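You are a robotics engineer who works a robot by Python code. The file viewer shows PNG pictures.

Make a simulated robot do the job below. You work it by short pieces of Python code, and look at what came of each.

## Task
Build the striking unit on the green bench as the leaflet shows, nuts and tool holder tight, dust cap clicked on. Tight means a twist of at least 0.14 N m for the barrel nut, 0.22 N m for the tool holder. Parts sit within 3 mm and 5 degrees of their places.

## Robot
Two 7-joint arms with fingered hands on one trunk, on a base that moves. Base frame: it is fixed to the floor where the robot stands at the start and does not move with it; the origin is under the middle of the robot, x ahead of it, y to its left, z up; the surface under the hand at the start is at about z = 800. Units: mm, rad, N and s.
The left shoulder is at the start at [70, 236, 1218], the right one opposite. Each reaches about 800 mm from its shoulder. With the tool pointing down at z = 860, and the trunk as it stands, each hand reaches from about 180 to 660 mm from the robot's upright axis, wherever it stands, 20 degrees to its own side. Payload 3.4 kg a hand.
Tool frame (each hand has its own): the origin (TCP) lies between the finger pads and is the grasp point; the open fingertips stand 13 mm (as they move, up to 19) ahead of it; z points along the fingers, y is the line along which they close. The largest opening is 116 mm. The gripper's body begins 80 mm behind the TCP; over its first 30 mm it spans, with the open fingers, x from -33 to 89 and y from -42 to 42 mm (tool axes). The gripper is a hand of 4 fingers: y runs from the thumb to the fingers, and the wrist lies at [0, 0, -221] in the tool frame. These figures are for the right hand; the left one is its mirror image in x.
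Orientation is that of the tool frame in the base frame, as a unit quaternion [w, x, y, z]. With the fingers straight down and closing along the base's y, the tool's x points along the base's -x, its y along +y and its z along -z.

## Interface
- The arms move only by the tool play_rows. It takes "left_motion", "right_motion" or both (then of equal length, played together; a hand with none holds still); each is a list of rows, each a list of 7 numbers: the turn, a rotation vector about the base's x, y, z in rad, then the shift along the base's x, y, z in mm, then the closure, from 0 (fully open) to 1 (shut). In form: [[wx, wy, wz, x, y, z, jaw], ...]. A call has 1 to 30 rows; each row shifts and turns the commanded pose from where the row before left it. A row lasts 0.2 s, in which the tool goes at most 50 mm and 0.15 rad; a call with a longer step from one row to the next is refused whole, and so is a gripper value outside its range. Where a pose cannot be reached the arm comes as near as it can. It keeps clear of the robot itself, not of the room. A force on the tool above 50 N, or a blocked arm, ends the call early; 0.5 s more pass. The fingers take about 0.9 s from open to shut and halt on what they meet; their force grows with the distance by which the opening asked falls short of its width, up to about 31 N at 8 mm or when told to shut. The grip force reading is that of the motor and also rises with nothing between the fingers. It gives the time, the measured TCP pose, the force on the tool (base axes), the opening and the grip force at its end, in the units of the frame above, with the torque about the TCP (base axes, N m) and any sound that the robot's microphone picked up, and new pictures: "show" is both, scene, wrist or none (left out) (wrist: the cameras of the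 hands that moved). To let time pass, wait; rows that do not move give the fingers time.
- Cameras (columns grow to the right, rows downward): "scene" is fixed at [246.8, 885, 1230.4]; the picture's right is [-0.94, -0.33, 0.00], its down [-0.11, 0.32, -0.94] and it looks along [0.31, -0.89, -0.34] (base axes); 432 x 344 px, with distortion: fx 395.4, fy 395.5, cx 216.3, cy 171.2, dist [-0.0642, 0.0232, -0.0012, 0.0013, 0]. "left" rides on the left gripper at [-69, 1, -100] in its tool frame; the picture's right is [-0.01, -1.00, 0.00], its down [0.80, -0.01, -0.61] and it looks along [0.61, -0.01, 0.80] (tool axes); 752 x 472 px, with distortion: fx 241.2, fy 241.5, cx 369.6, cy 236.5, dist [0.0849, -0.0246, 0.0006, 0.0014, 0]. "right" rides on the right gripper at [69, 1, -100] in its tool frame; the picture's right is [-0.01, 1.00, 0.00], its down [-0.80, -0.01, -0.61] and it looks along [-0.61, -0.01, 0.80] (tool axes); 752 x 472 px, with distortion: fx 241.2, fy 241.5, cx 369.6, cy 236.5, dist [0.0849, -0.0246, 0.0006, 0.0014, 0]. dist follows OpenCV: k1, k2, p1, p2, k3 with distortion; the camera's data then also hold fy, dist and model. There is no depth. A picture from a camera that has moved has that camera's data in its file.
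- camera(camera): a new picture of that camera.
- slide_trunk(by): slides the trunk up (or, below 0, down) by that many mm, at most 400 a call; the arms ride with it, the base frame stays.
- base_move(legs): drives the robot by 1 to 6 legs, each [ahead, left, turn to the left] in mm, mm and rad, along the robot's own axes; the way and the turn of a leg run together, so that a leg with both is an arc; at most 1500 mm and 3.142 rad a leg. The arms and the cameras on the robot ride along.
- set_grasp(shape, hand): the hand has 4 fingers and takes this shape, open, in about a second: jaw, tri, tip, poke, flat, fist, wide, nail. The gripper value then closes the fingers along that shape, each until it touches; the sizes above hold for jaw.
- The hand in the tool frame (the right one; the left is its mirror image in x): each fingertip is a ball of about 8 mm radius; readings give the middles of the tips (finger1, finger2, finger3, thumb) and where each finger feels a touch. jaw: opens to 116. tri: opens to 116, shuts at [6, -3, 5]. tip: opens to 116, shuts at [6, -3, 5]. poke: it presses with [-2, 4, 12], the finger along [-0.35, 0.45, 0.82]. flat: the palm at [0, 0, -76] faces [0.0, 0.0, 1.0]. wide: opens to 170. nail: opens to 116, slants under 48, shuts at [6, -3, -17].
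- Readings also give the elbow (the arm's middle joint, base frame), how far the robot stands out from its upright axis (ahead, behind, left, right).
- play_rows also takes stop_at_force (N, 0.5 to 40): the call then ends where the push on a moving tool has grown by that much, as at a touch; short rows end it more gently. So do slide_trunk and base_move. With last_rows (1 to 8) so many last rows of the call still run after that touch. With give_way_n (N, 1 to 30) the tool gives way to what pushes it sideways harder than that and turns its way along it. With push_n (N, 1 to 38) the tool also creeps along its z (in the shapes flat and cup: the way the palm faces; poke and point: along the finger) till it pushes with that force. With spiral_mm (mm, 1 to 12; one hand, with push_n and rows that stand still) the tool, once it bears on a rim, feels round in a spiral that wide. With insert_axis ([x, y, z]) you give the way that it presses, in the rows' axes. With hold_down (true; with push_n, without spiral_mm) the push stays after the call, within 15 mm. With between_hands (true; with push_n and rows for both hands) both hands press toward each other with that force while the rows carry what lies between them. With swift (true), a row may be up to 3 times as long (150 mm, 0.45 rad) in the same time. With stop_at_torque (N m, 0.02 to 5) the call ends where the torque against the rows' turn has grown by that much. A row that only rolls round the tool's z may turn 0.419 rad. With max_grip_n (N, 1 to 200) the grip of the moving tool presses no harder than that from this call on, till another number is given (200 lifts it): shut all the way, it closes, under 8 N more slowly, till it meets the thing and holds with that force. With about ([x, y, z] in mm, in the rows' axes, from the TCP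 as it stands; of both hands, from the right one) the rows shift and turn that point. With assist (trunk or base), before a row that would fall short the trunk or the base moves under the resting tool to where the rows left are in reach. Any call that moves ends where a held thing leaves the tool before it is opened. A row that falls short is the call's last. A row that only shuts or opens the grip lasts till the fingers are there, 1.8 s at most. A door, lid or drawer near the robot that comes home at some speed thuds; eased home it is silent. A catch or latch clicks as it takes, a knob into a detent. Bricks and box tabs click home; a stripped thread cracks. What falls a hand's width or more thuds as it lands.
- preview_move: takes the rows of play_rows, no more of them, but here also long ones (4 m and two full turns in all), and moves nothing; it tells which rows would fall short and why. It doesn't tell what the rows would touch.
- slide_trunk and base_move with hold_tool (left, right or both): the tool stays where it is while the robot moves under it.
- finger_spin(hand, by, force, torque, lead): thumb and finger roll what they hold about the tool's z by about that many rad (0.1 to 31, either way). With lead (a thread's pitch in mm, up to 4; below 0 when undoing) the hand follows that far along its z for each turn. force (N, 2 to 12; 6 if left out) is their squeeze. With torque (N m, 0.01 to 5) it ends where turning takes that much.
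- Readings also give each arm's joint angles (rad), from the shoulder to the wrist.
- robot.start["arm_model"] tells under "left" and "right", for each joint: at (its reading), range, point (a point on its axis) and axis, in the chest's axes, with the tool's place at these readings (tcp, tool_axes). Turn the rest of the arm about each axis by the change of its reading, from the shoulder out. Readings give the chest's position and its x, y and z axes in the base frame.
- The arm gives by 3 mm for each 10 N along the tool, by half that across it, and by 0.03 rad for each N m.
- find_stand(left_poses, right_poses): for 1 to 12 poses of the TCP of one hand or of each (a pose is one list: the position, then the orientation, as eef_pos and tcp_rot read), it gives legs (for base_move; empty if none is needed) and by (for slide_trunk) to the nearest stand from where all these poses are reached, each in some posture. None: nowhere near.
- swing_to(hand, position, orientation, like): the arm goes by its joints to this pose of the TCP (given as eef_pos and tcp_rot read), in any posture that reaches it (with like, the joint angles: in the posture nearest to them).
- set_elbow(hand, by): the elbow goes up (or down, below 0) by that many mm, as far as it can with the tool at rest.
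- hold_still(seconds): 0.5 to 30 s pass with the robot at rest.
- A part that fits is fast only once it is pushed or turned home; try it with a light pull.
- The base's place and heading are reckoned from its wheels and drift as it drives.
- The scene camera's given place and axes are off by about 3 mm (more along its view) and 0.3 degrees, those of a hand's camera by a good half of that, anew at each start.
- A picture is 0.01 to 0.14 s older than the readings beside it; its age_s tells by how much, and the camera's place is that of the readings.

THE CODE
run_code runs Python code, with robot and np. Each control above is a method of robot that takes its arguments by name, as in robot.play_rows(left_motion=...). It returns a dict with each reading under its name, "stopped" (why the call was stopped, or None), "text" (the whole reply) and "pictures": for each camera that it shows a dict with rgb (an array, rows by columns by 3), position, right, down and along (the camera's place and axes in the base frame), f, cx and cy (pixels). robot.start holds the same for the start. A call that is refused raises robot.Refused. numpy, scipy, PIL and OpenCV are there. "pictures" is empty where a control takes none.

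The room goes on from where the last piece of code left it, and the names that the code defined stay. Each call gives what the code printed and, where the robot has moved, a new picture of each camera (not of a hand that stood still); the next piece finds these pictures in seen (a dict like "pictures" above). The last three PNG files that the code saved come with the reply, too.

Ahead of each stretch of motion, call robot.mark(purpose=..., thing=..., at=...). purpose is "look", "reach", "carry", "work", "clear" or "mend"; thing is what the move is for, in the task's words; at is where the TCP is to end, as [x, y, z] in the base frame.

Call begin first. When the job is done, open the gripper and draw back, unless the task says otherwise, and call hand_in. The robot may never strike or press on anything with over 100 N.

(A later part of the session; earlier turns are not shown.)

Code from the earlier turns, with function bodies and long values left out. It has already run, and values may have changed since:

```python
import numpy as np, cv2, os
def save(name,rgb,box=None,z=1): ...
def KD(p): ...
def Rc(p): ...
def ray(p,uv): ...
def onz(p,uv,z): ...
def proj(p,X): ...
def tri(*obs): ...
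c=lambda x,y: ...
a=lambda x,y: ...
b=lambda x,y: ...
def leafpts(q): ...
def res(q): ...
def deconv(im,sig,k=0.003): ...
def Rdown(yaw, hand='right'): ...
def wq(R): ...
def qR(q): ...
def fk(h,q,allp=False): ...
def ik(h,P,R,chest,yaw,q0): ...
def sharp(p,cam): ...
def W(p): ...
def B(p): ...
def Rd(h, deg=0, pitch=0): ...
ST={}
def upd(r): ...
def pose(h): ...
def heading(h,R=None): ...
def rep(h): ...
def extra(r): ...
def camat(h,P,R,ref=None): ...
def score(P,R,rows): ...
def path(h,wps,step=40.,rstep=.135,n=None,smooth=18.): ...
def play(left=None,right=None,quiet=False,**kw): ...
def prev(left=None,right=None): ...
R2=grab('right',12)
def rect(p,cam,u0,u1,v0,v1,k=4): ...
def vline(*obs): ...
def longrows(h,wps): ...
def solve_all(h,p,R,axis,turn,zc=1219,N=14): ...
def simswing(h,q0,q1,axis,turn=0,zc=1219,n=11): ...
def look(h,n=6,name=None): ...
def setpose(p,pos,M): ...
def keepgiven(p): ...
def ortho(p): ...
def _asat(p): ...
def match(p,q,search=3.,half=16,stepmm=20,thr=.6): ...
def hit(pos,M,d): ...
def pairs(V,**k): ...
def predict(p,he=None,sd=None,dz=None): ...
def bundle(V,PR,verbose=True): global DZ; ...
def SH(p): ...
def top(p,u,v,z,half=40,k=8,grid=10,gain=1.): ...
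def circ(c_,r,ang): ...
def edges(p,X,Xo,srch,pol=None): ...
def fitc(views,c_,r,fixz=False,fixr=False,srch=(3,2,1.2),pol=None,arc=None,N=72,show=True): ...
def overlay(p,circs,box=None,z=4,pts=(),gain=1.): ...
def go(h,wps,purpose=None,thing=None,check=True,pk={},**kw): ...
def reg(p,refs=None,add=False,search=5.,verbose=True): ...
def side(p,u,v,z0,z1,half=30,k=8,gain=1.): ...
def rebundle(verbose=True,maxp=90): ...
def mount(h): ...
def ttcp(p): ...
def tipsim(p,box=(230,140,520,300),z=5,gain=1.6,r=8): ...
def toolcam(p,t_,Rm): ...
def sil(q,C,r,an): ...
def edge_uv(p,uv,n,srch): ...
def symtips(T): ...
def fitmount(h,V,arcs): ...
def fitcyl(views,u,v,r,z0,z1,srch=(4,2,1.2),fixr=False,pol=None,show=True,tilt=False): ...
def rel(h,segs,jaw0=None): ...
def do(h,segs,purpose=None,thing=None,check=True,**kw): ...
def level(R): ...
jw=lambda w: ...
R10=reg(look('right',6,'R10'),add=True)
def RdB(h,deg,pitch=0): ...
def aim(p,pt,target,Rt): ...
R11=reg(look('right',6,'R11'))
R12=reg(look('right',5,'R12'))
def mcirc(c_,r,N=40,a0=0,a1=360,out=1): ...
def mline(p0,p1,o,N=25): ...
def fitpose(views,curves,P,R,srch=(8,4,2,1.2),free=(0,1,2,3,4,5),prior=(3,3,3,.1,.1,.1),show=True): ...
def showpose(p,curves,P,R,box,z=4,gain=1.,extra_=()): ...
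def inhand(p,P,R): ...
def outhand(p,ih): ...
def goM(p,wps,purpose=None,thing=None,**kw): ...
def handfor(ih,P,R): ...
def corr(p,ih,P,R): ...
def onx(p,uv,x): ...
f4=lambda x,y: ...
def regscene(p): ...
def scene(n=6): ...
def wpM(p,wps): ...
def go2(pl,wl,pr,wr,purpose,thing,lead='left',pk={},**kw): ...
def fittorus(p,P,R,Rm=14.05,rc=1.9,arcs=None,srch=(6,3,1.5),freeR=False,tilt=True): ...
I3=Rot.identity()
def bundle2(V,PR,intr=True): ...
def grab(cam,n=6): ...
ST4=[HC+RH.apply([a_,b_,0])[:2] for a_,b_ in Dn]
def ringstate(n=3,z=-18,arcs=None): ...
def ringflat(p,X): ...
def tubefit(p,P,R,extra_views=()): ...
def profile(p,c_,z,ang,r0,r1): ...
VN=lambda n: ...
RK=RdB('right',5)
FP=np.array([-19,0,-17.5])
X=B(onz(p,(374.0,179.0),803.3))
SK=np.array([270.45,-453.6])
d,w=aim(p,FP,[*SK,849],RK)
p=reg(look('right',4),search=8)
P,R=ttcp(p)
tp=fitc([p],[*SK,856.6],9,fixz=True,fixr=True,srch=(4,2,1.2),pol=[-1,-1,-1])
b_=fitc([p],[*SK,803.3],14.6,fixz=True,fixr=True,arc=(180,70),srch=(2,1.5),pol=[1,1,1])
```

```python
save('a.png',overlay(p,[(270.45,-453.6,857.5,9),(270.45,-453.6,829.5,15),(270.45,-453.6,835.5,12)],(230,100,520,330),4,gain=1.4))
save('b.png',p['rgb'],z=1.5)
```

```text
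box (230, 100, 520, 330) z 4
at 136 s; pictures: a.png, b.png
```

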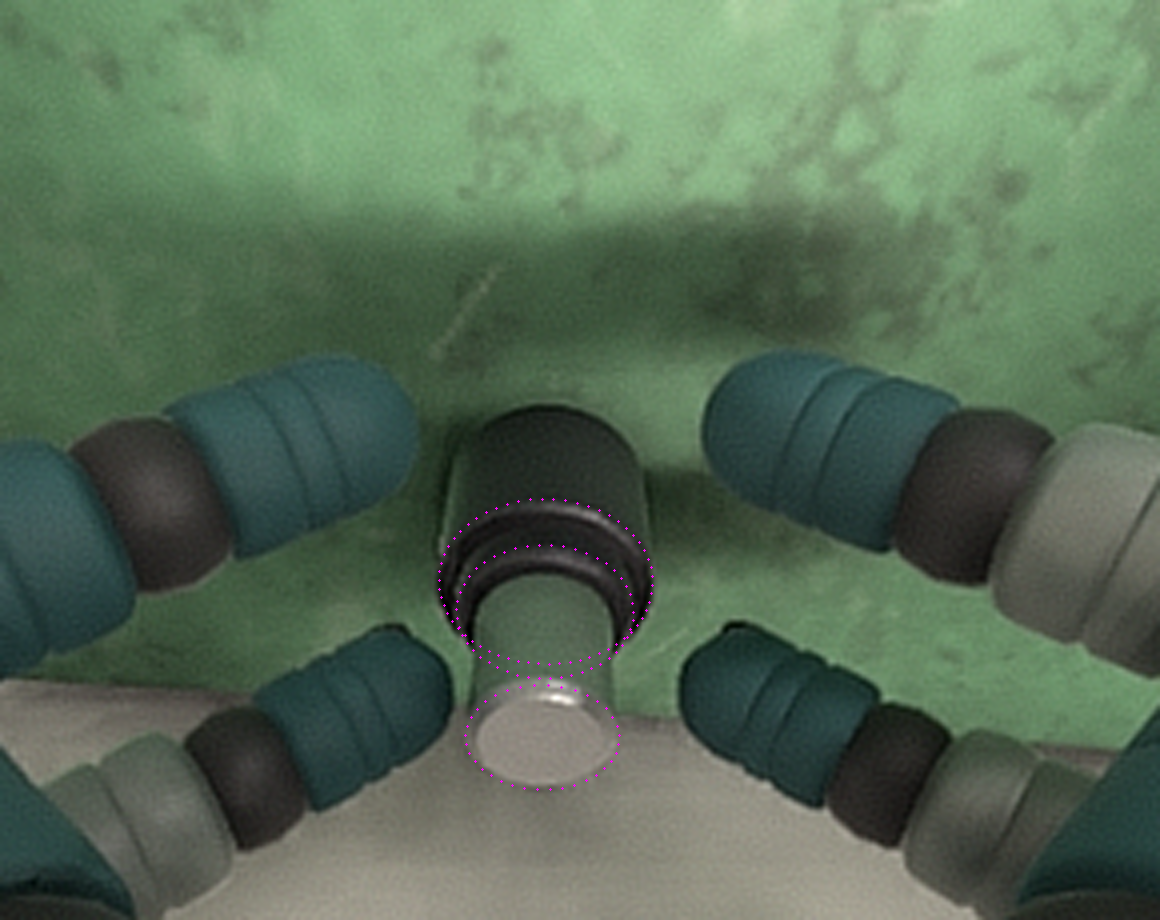

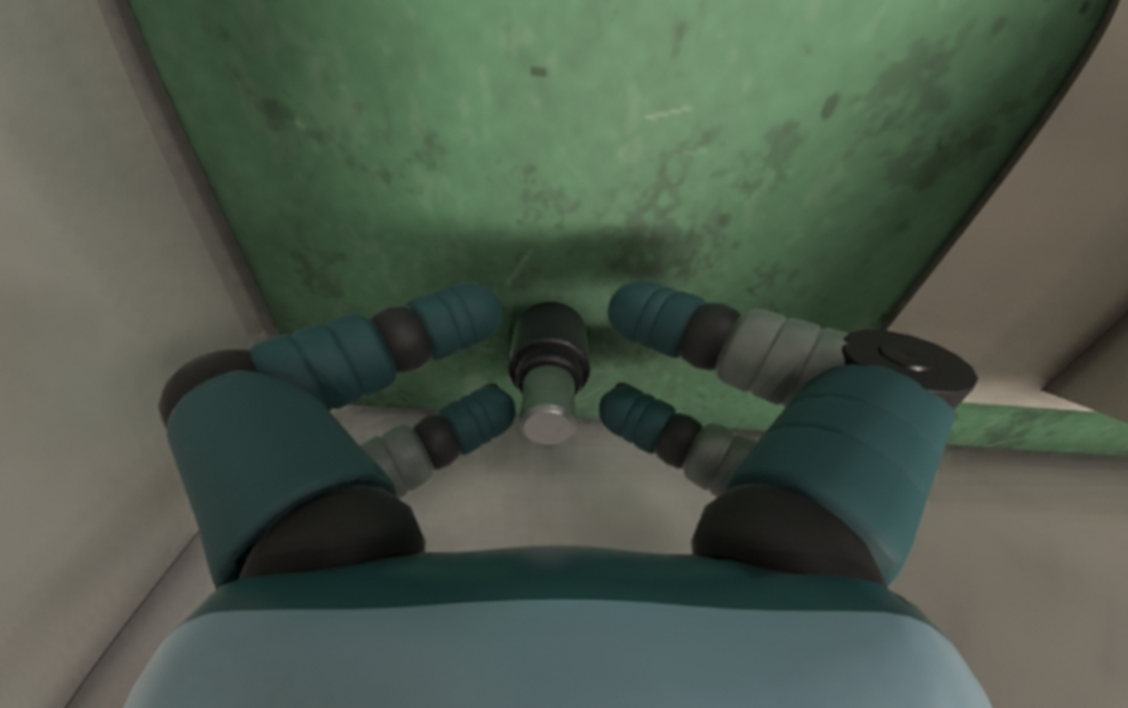

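```python
print(ST['right_fingertips'])
r=do('right',[((-0.7,-2.6,-0.5),None,None,2),((0,0,0),None,None,1)],'reach','striker')
p=reg(look('right',4),search=5);P,R=ttcp(p);print('FP',P+R.apply(FP))
save('a.png',overlay(p,[(270.45,-453.6,857.5,9),(270.45,-453.6,829.5,15),(270.45,-453.6,835.5,12)],(230,100,520,330),4,gain=1.4))
```

```text
[[19.2, 22.6, -17.3], [-18.8, 20.7, -16.3], [-18.8, -20.7, -16.7], [18.3, -21.3, -16.7]]
right B [ 247.56 -458.21  830.8 ] head 4.9 z [-0.001, -0.004, -1.0] w 27.9 g 0.1 F [-0.75  0.28 -0.8 ] T [-0.035, -0.036, -0.03] 
   q [1.087, 0.908, -1.281, 0.85, -1.731, 1.302, 1.407] elbow [ -44.32 -405.74 1138.8 ] t 136.4 stop: None
  > right joints allow a turn about the tool's z of: [1.571, -4.363]
right68 reg n 172 corr [-0.22  1.83  0.03] [ 2.66 -1.2   1.07] med 0.28
FP [ 269.66 -453.04  850.19]
box (230, 100, 520, 330) z 4
at 136 s; pictures: scene, a.png
```

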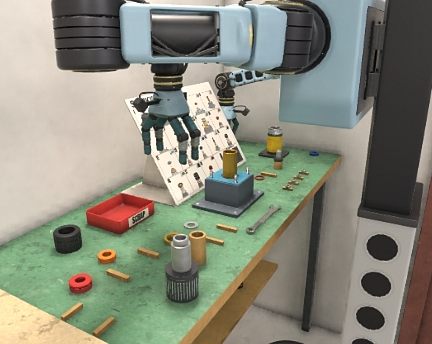

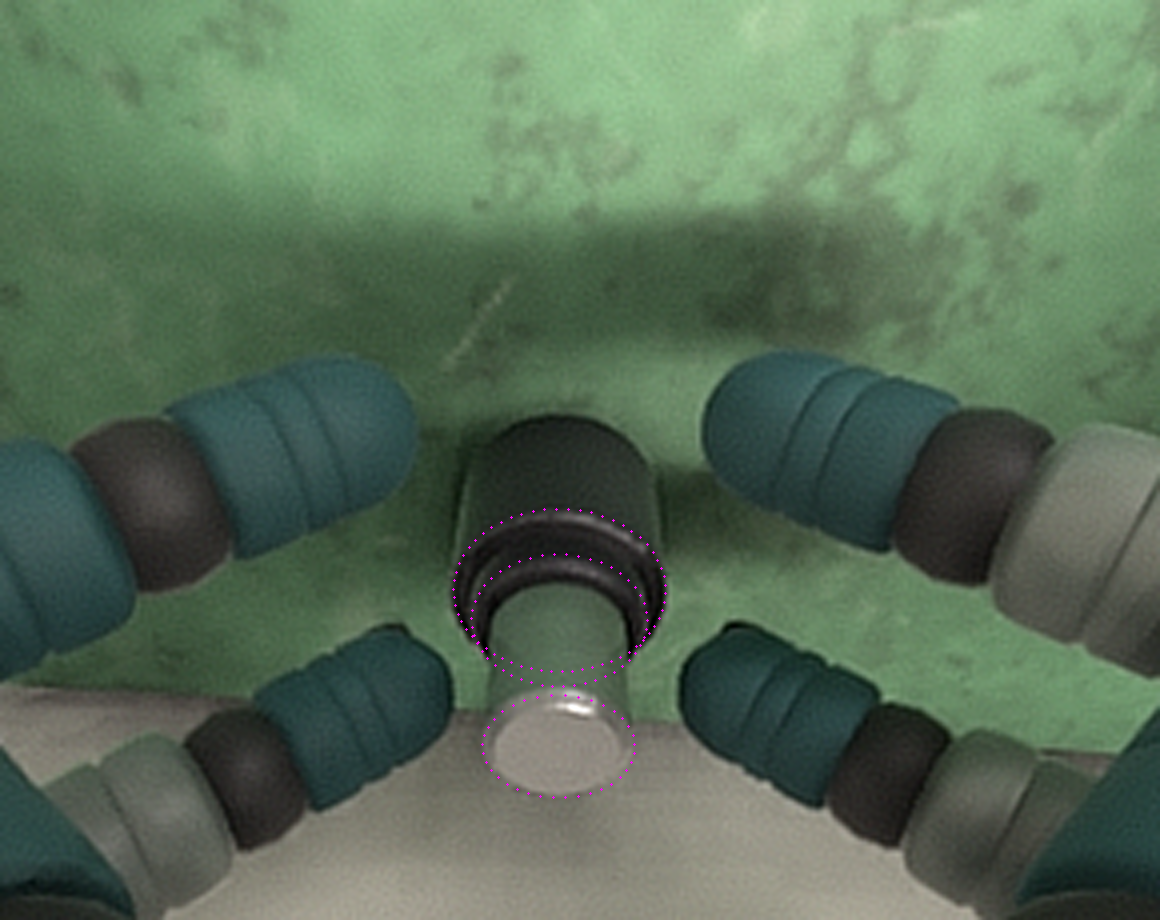

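```python
r=do('right',[((0.9,-0.5,-0.3),None,None,1),((0,0,0),None,None,1),((0,0,0),None,1.,1),((0,0,0),None,None,2)],'reach','striker',max_grip_n=15)
p=reg(look('right',4),search=5);P,R=ttcp(p);print('FP',P+R.apply(FP),ST['right_fingertips'])
save('a.png',overlay(p,[(270.45,-453.6,857.5,9),(270.45,-453.6,829.5,15),(270.45,-453.6,835.5,12)],(230,100,520,330),4,gain=1.4))
```

```text
right B [ 247.99 -458.95  830.5 ] head 4.9 z [-0.003, -0.004, -1.0] w 3.4 g 14.8 F [-0.1  -0.02 -1.6 ] T [0.02, 0.003, 0.03] 
   q [1.089, 0.901, -1.281, 0.834, -1.731, 1.302, 1.398] elbow [ -43.21 -403.84 1136.8 ] t 138.9 stop: None
  > right_touch: [-, [-19.4, 9.1, -18.2], [-18.7, -9.0, -18.3], -]
  > right joints allow a turn about the tool's z of: [1.571, -4.363]
right69 reg n 175 corr [0.59 1.42 0.43] [ 1.18 -1.81  0.19] med 0.25
FP [ 270.44 -454.21  849.53] [[19.4, 5.7, -20.0], [-18.9, 13.7, -18.4], [-18.4, -14.4, -18.5], [19.2, -6.4, -18.8]]
box (230, 100, 520, 330) z 4
at 139 s; pictures: scene, right, a.png
```

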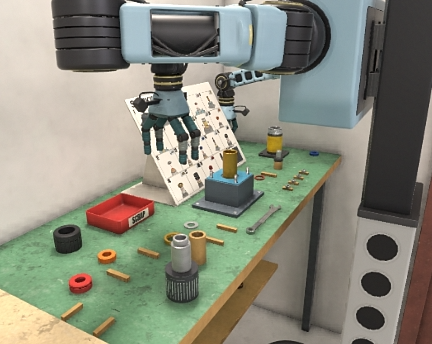

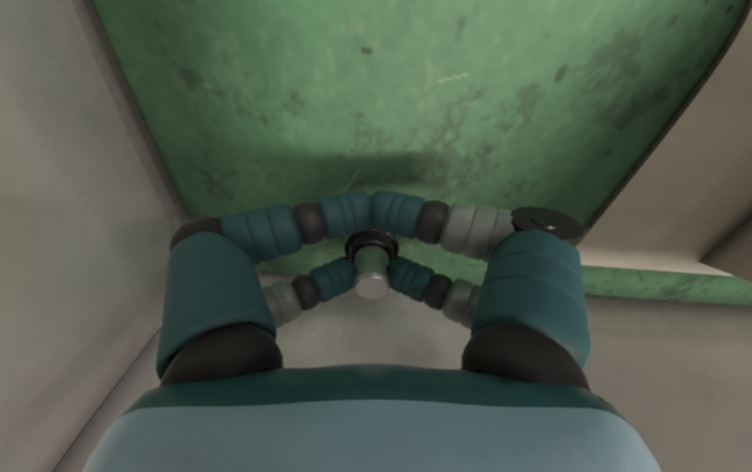

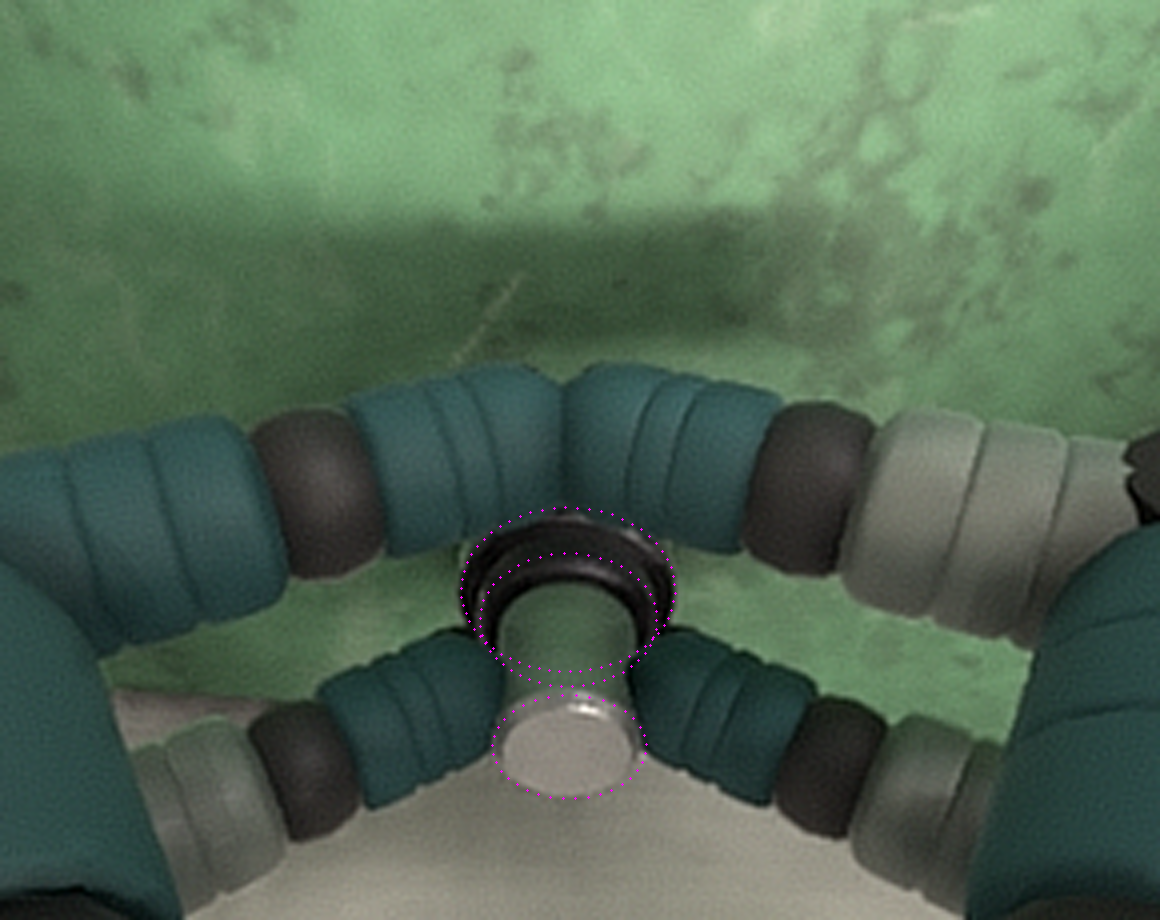

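```python
ihK=inhand(p,np.array([270.45,-453.6,803.]),I3);print(ihK[0],ihK[1].as_rotvec())
pK0=p
r=do('right',[((0,0,15),None,None,3),((0,0,0),None,None,2)],'carry','striker')
p=reg(look('right',4),search=5);Po,Ro=outhand(p,ihK);print(Po,ST['right_fingertips'])
def KC(Po,Ro): return [tuple(Po+Ro.apply([0,0,z_]))+(r_,) for z_,r_ in((54.5,9),(26.5,15),(32.5,12))]
save('a.png',overlay(p,KC(Po,Ro),(230,100,520,330),4,gain=1.4))
```

```text
[-19.04   0.71  29.03] [ 0.14 -3.14  0.  ]
right B [ 248.4  -458.38  845.3 ] head 4.9 z [-0.003, -0.004, -1.0] w 3.4 g 15.2 F [ 0.39  0.06 -2.4 ] T [-0.01, 0.059, 0.02] 
   q [1.108, 0.93, -1.278, 0.881, -1.735, 1.332, 1.417] elbow [ -47.32 -409.16 1142.1 ] t 140.0 stop: None
  > right_touch: [-, [-18.7, 9.5, -18.4], [-18.9, -8.2, -18.5], -]
  > right joints allow a turn about the tool's z of: [1.571, -4.363]
right70 reg n 194 corr [1.18 1.89 0.71] [ 1.33 -1.19  1.11] med 0.25
[ 270.19 -453.99  817.59] [[19.4, 5.7, -20.0], [-18.9, 13.7, -18.4], [-18.4, -14.4, -18.5], [19.2, -6.4, -18.8]]
box (230, 100, 520, 330) z 4
at 140 s; pictures: scene, right, a.png
```

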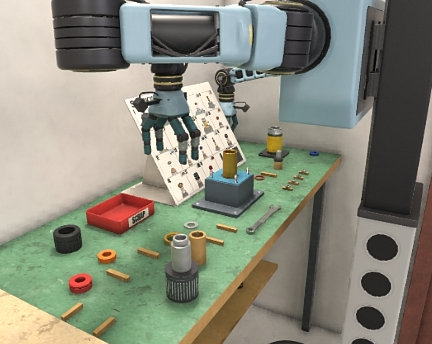

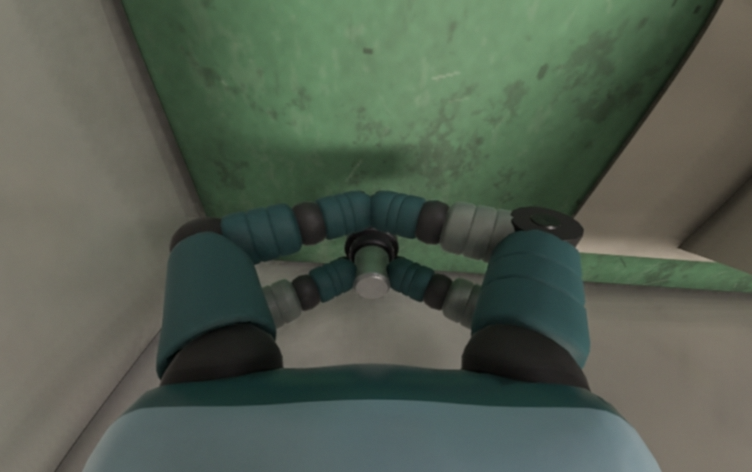

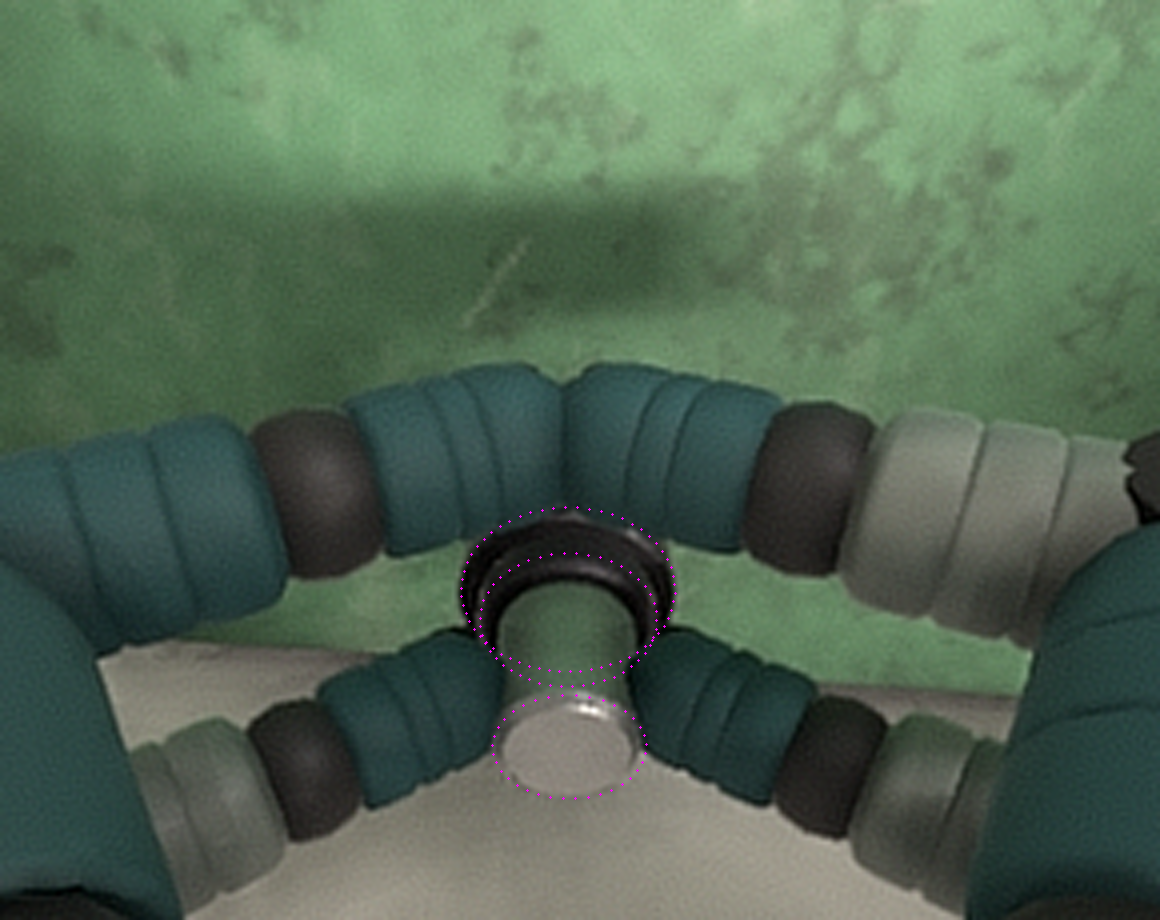

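```python
CY=np.array([3.2,-0.1])
Rk=RdB('right',55,0);Pk=np.r_[CY,954.]-Rk.apply(ihK[0]);print(Pk)
r=goM(p,[((215,-445,915),RdB('right',8)),((115,-405,965),RdB('right',18)),((42,-190,990),RdB('right',40)),(Pk+[0,0,2],Rk)],'carry','striker',pk=dict(step=32.,smooth=30.))
p=reg(look('right',4),search=8);Po,Ro=outhand(p,ihK);print(Po,Ro.as_rotvec(),ST['right_fingertips'])
pl=reg(look('left',4),search=8)
save('a.png',overlay(p,KC(Po,Ro)+[(*CY,941.5,19),(*CY,941.5,16)]+[(s[0],s[1],893.4,4) for s in ST4],(200,60,560,330),3.2,gain=1.4))
save('b.png',side(pl,*CY,860,1000,half=60,k=7,gain=1.3))
```

```text
[ -7.14 -16.1  983.03]
right B [ -9.65 -18.68 985.  ] head 55.1 z [0.0, 0.0, -1.0] w 3.9 g 15.1 F [-0.05  0.3  -1.8 ] T [-0.049, 0.053, 0.03] 
   q [1.339, 0.515, -1.428, 2.347, -1.698, 1.731, 2.419] elbow [  30.52 -314.66 1161.1 ] t 144.9 stop: None
  > right_touch: [-, [-19.3, 8.6, -18.5], [-19.7, -8.9, -17.7], -]
  > right joints allow a turn about the tool's z of: [0.524, -5.411]
right71 reg n 454 corr [ 2.29 -0.5   0.25] [ 1.44 -0.35 -0.21] med 0.37
[  2.86   0.49 957.54] [0.   0.   0.87] [[19.4, 5.7, -20.0], [-18.9, 13.7, -18.4], [-18.4, -14.4, -18.5], [19.2, -6.4, -18.8]]
left72 reg n 1342 corr [ 1.53 -0.61 -0.36] [-0.26  0.39  0.25] med 0.27
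box (200, 60, 560, 330) z 3.2
at 145 s; pictures: scene, right, a.png, b.png
```

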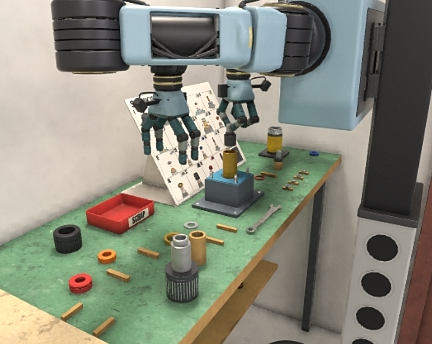

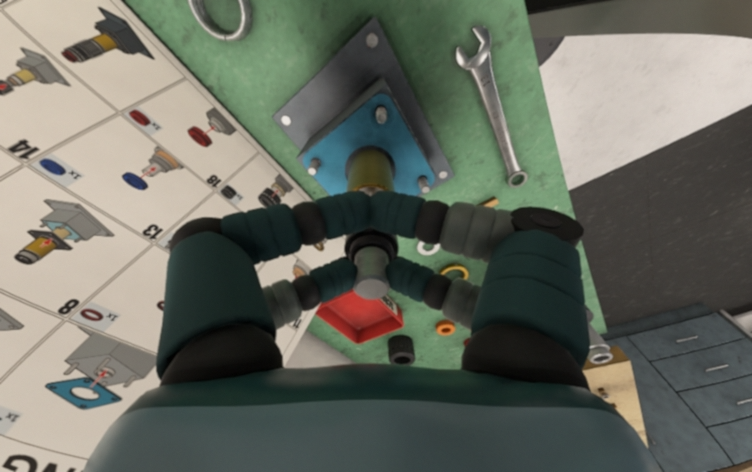

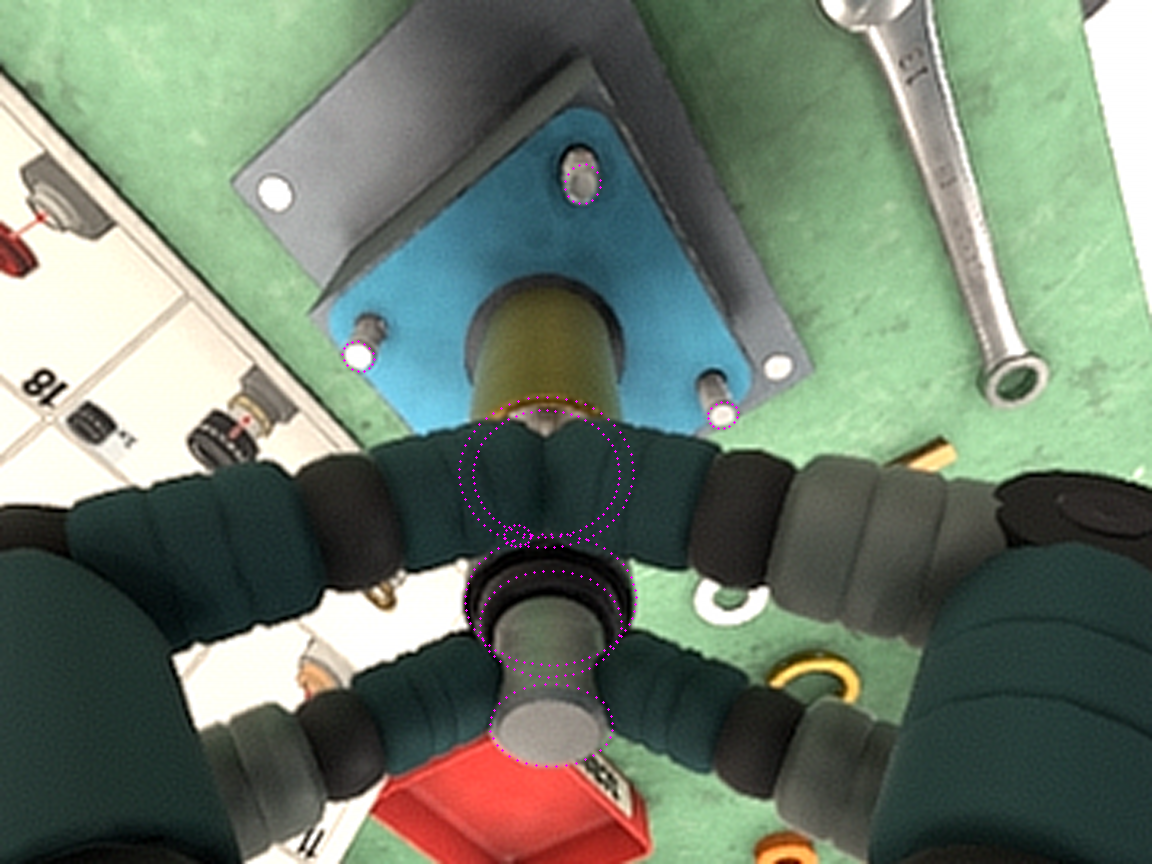

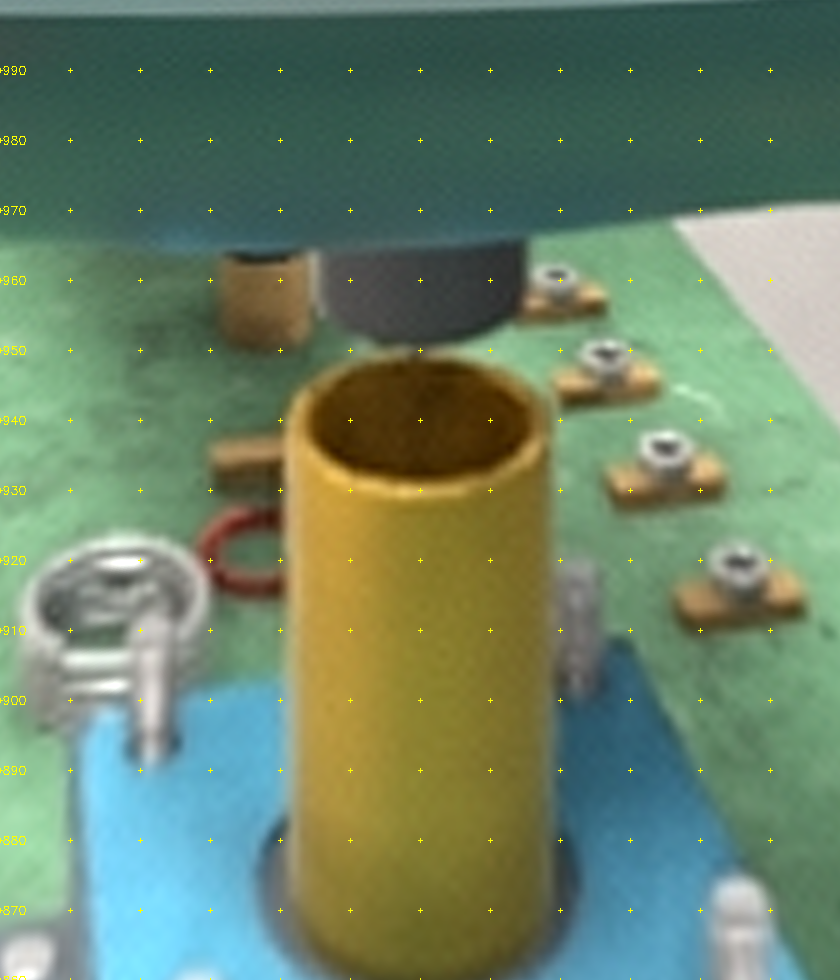

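```python
r=do('right',[((0.5,-0.5,-12),None,None,3),((0,0,-40),None,None,9)],'carry','striker',stop_at_force=5)
p=reg(look('right',4),search=5);Po,Ro=outhand(p,ihK);print(Po,Ro.as_rotvec(),ST['right_fingertips'])
pl=reg(look('left',4),search=5)
save('a.png',overlay(p,KC(Po,Ro)+[(*CY,941.5,19),(*CY,941.5,16)]+[(s[0],s[1],893.4,4) for s in ST4],(200,60,560,330),3.2,gain=1.4))
save('b.png',side(pl,*CY,860,1000,half=60,k=7,gain=1.3))
```

```text
right B [ -9.34 -19.94 932.4 ] head 55.1 z [-0.002, -0.001, -1.0] w 3.9 g 15.6 F [-0.6 -0.7 -1.4] T [-0.056, -0.029, -0.01] 
   q [1.253, 0.538, -1.552, 2.321, -1.871, 1.649, 2.379] elbow [  21.01 -322.88 1138.  ] t 148.2 stop: None
  > right_touch: [-, [-19.1, 9.8, -18.4], [-19.9, -9.9, -17.7], -]
  > right joints allow a turn about the tool's z of: [0.698, -5.411]
right73 reg n 362 corr [ 2.41 -0.79 -0.64] [ 1.4  -0.93 -1.35] med 0.3
[  3.76  -0.54 904.95] [0.   0.   0.87] [[19.4, 5.7, -20.0], [-18.9, 13.7, -18.4], [-18.4, -14.4, -18.5], [19.2, -6.4, -18.8]]
left74 reg n 1341 corr [ 1.55 -0.51 -0.37] [-0.26  0.33  0.21] med 0.27
box (200, 60, 560, 330) z 3.2
at 148 s; pictures: scene, right, a.png, b.png
```

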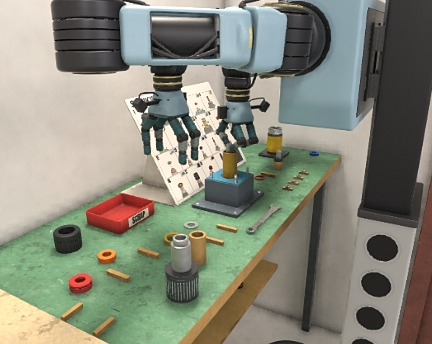

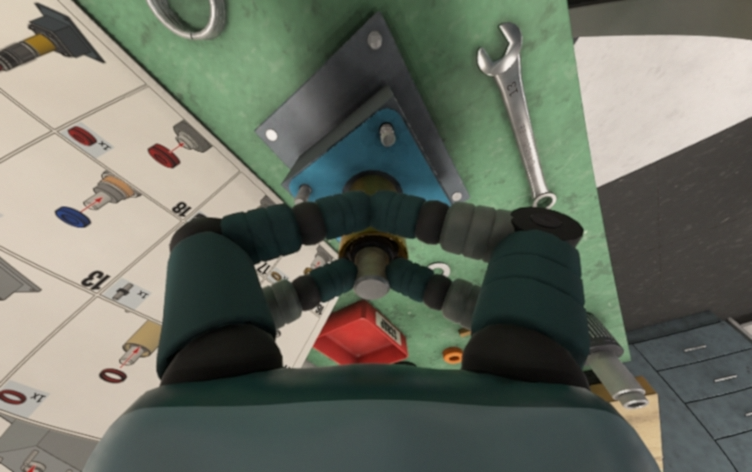

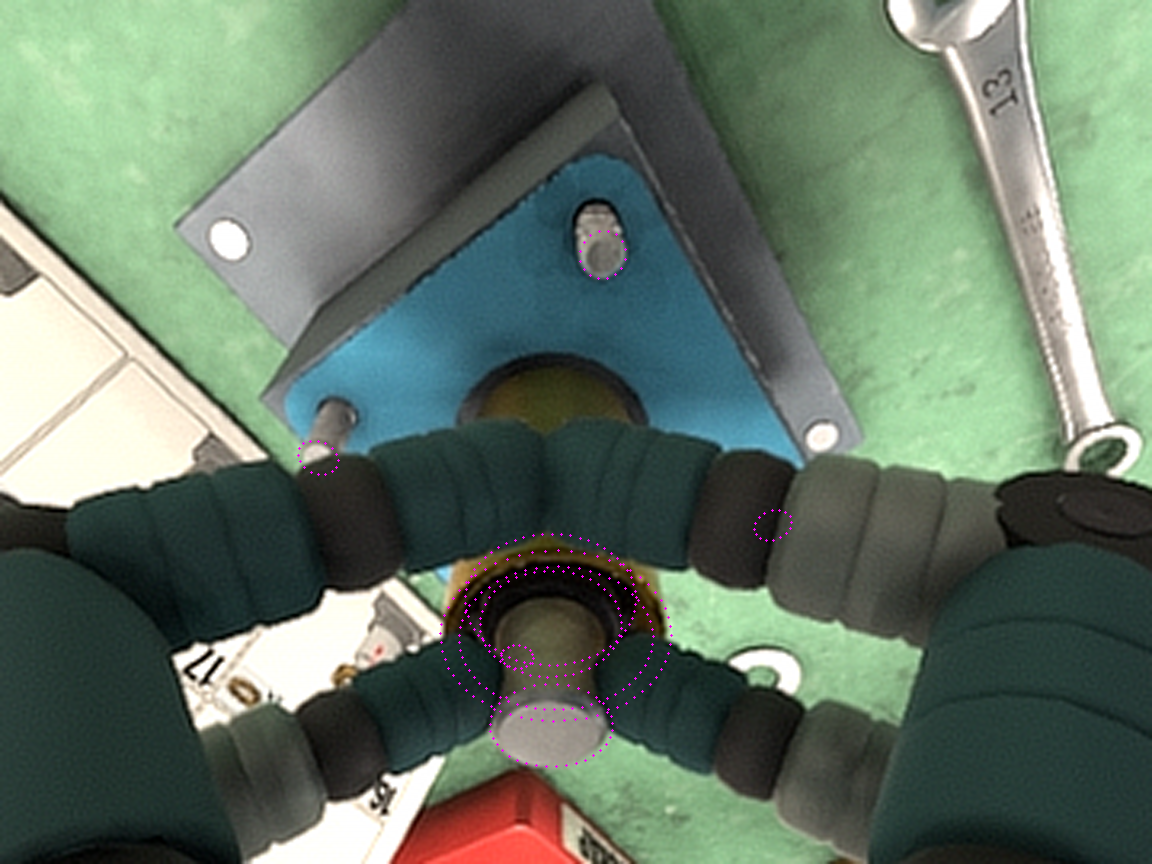

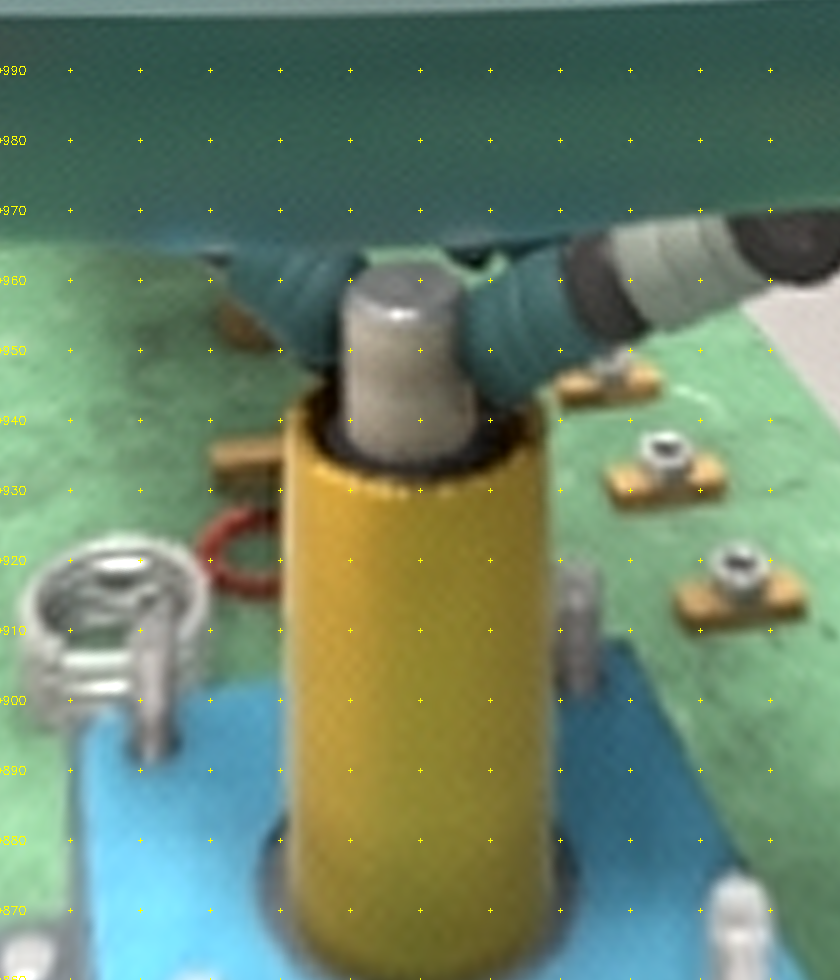

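```python
r=do('right',[((-0.9,0.3,-1.6),None,None,2)],'carry','striker',stop_at_force=2.5)
r=do('right',[((0,0,0.8),None,jw(27),1),((0,0,4),None,jw(29),1),((0,0,24),None,None,2)],'clear','striker')
p=reg(look('right',4),search=5);pl=reg(look('left',4),search=5)
save('a.png',overlay(p,KC(np.r_[CY,904.],I3)+[(*CY,941.5,19),(*CY,941.5,16)]+[(s[0],s[1],893.4,4) for s in ST4],(250,100,500,300),4.5,gain=1.6))
save('b.png',side(pl,*CY,900,980,half=40,k=10,gain=1.3))
```

```text
right B [ -9.94 -18.72 931.3 ] head 55.1 z [0.0, 0.0, -1.0] w 3.6 g 15.5 F [-0.36  0.35  0.6 ] T [0.03, 0.005, 0.03] 
   q [1.25, 0.543, -1.555, 2.325, -1.878, 1.646, 2.377] elbow [  22.82 -325.32 1135.7 ] t 149.0 stop: None
  > right_touch: [-, [-19.0, 9.0, -18.1], [-20.6, -9.1, -19.4], -]
  > right joints allow a turn about the tool's z of: [0.698, -5.411]
right B [ -8.68 -18.42 958.5 ] head 55.1 z [-0.001, 0.002, -1.0] w 28.1 g 0.0 F [-0.18 -0.74 -0.1 ] T [0.007, 0.021, 0.01] 
   q [1.292, 0.536, -1.487, 2.344, -1.791, 1.693, 2.395] elbow [  25.58 -320.42 1149.7 ] t 151.0 stop: None
  > right joints allow a turn about the tool's z of: [0.698, -5.411]
right75 reg n 456 corr [ 1.45 -0.72 -0.05] [ 2.1  -0.04 -0.69] med 0.31
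left76 reg n 1339 corr [ 1.58 -0.45 -0.39] [-0.34  0.35  0.31] med 0.29
box (250, 100, 500, 300) z 4.5
at 151 s; pictures: scene, right, a.png, b.png
```

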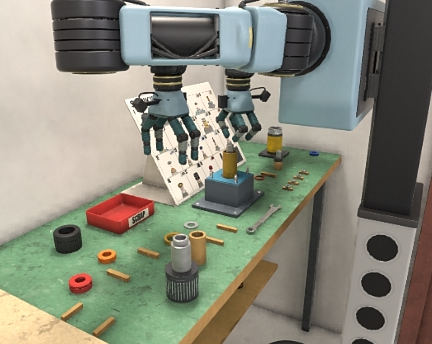

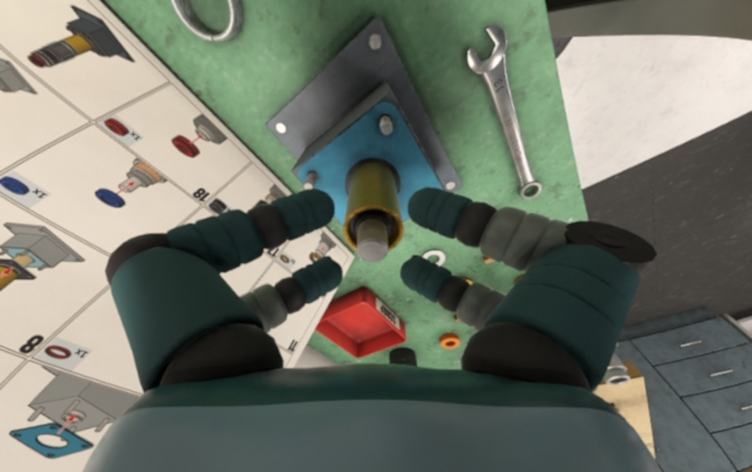

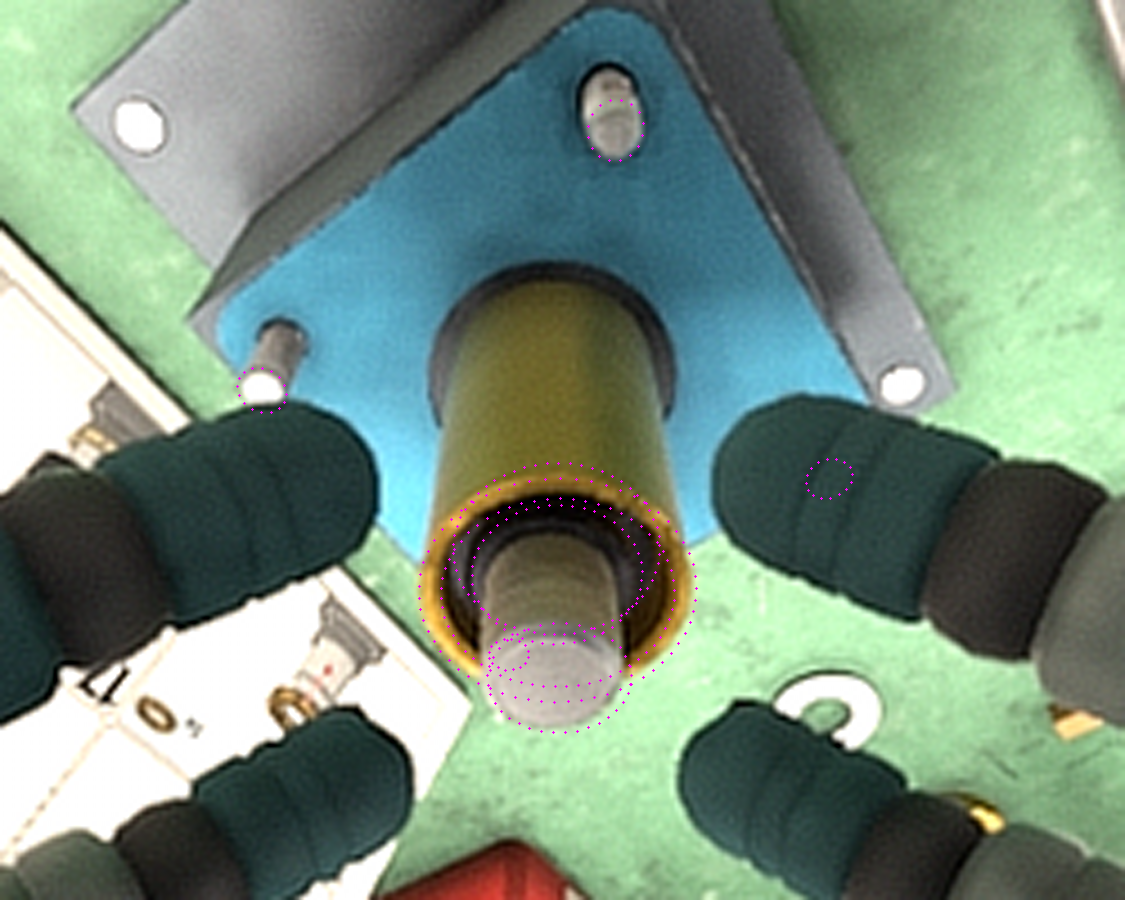

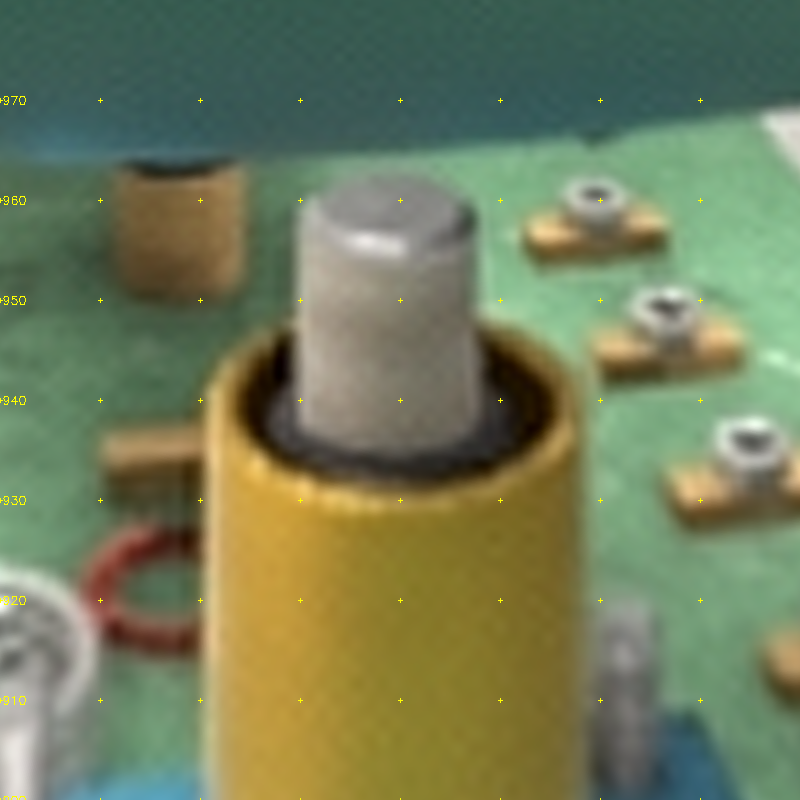

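```python
pS1,pS2=p,pl
xr=fitc([p,pl],np.r_[CY,941.],19,fixr=True,arc=(180,100))
xr2=fitc([p,pl],np.r_[CY,941.],16,fixr=False,arc=(180,100),srch=(1.5,1.2))
xs=fitcyl([p,pl],3.8,-0.1,9,944,955)
xc=fitcyl([p,pl],3.2,-0.1,19,895,935)
RA=np.array([-0.2,-194.1]);FQ=np.array([-18.7,0,-9.])
Ra=RdB('right',55,-15);Pa=np.r_[RA,803+22]-Ra.apply(FQ);print(Pa)
r=goM(p,[((-14,-95,955),RdB('right',55,-3)),(Pa+[0,8,50],RdB('right',55,-13)),(Pa,Ra)],'reach','O-ring',pk=dict(smooth=25.))
p=reg(look('right',4),search=8);X=ringflat(p,RA);P,R=ttcp(p);print('FQ',P+R.apply(FQ))
save('a.png',overlay(p,[(*X[:2],806.5,15.5),(*X[:2],806.5,12.5)],(230,100,520,330),4,gain=1.4))
```

```text
c [  3.69   1.2  942.62] dia 38.00 n 130 med 0.37
c [  3.59  -0.42 939.89] dia 32.30 n 143 med 0.14
axis [ 4.34 -0.26] dia 18.49 tilt deg [0. 0.] n 59 med 0.19
axis [4.18 0.83] dia 37.47 tilt deg [0. 0.] n 59 med 0.11
[ -11.9  -210.8   821.15]
right B [ -15.5  -212.79  820.9 ] head 55.0 z [-0.148, -0.212, -0.966] w 28.1 g 0.1 F [ 0.15 -0.28 -0.2 ] T [0.011, -0.008, 0.0] 
   q [1.072, 1.084, -1.749, 2.269, -2.086, 1.518, 1.897] elbow [ -84.72 -435.97 1140.6 ] t 153.3 stop: None
  > right joints allow a turn about the tool's z of: [1.222, -5.061]
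right77 reg n 189 corr [ 1.9   0.15 -0.13] [-0.51  1.07 -2.45] med 0.43
torus [  -0.56 -193.85  804.8 ] normal [0.0, 0.0, 1.0] R 14.02 r 1.86 n 122 med 0.10
FQ [  -1.24 -194.29  826.32]
box (230, 100, 520, 330) z 4
at 153 s; pictures: scene, right, a.png
```

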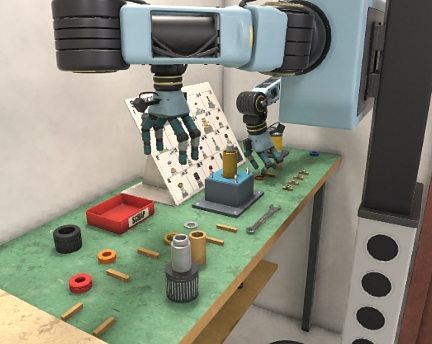

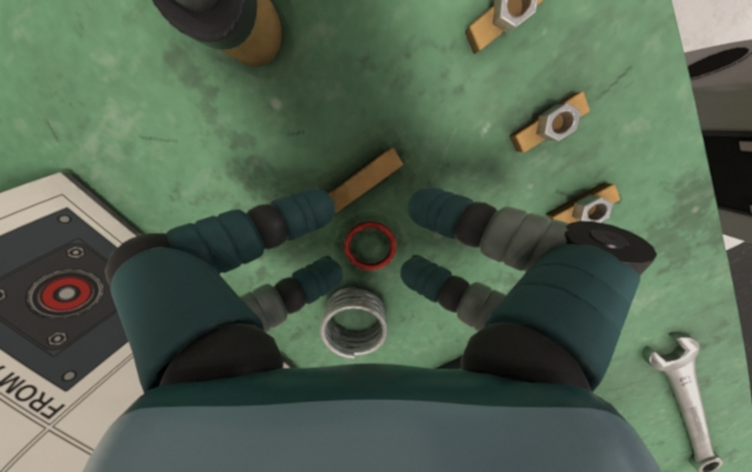

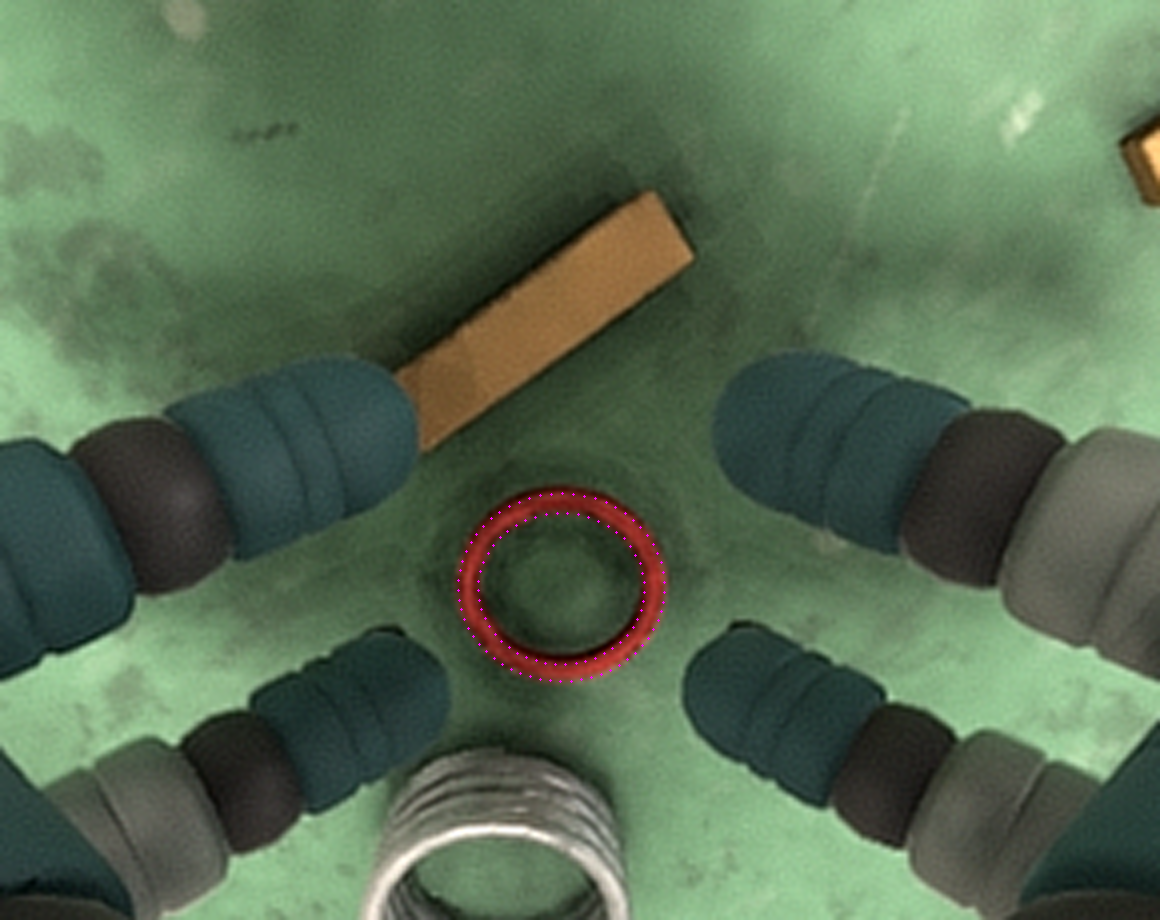

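```python
RA=X[:2].copy();d,w=aim(p,FQ,np.r_[RA+[.15,.2],806.],Ra)
r=do('right',[(d,w,None,4),((0,0,0),None,None,1)],'reach','O-ring',stop_at_force=4)
p=reg(look('right',4),search=5);X=ringflat(p,RA);P,R=ttcp(p);print('FQ',P+R.apply(FQ),'ring in tool',inhand(p,X,I3)[0])
save('a.png',overlay(p,[(*X[:2],806.5,15.5),(*X[:2],806.5,12.5)],(230,140,520,340),4,gain=1.6))
```

```text
right B [ -14.3  -210.16  801.  ] head 55.0 z [-0.148, -0.212, -0.966] w 28.1 g 0.0 F [ 0.43  0.47 -0.3 ] T [-0.018, -0.013, 0.0] 
   q [1.037, 1.049, -1.766, 2.21, -2.122, 1.482, 1.895] elbow [ -80.43 -428.08 1132.6 ] t 154.7 stop: None
  > right joints allow a turn about the tool's z of: [1.222, -5.061]
right78 reg n 187 corr [2.51 0.34 0.27] [-0.38  1.17 -0.25] med 0.44
torus [  -0.49 -193.88  804.8 ] normal [0.0, 0.0, 1.0] R 14.03 r 1.90 n 122 med 0.20
FQ [   0.75 -192.89  806.13] ring in tool [-17.57   0.44  -7.32]
box (230, 140, 520, 340) z 4
at 155 s; pictures: scene, right, a.png
```

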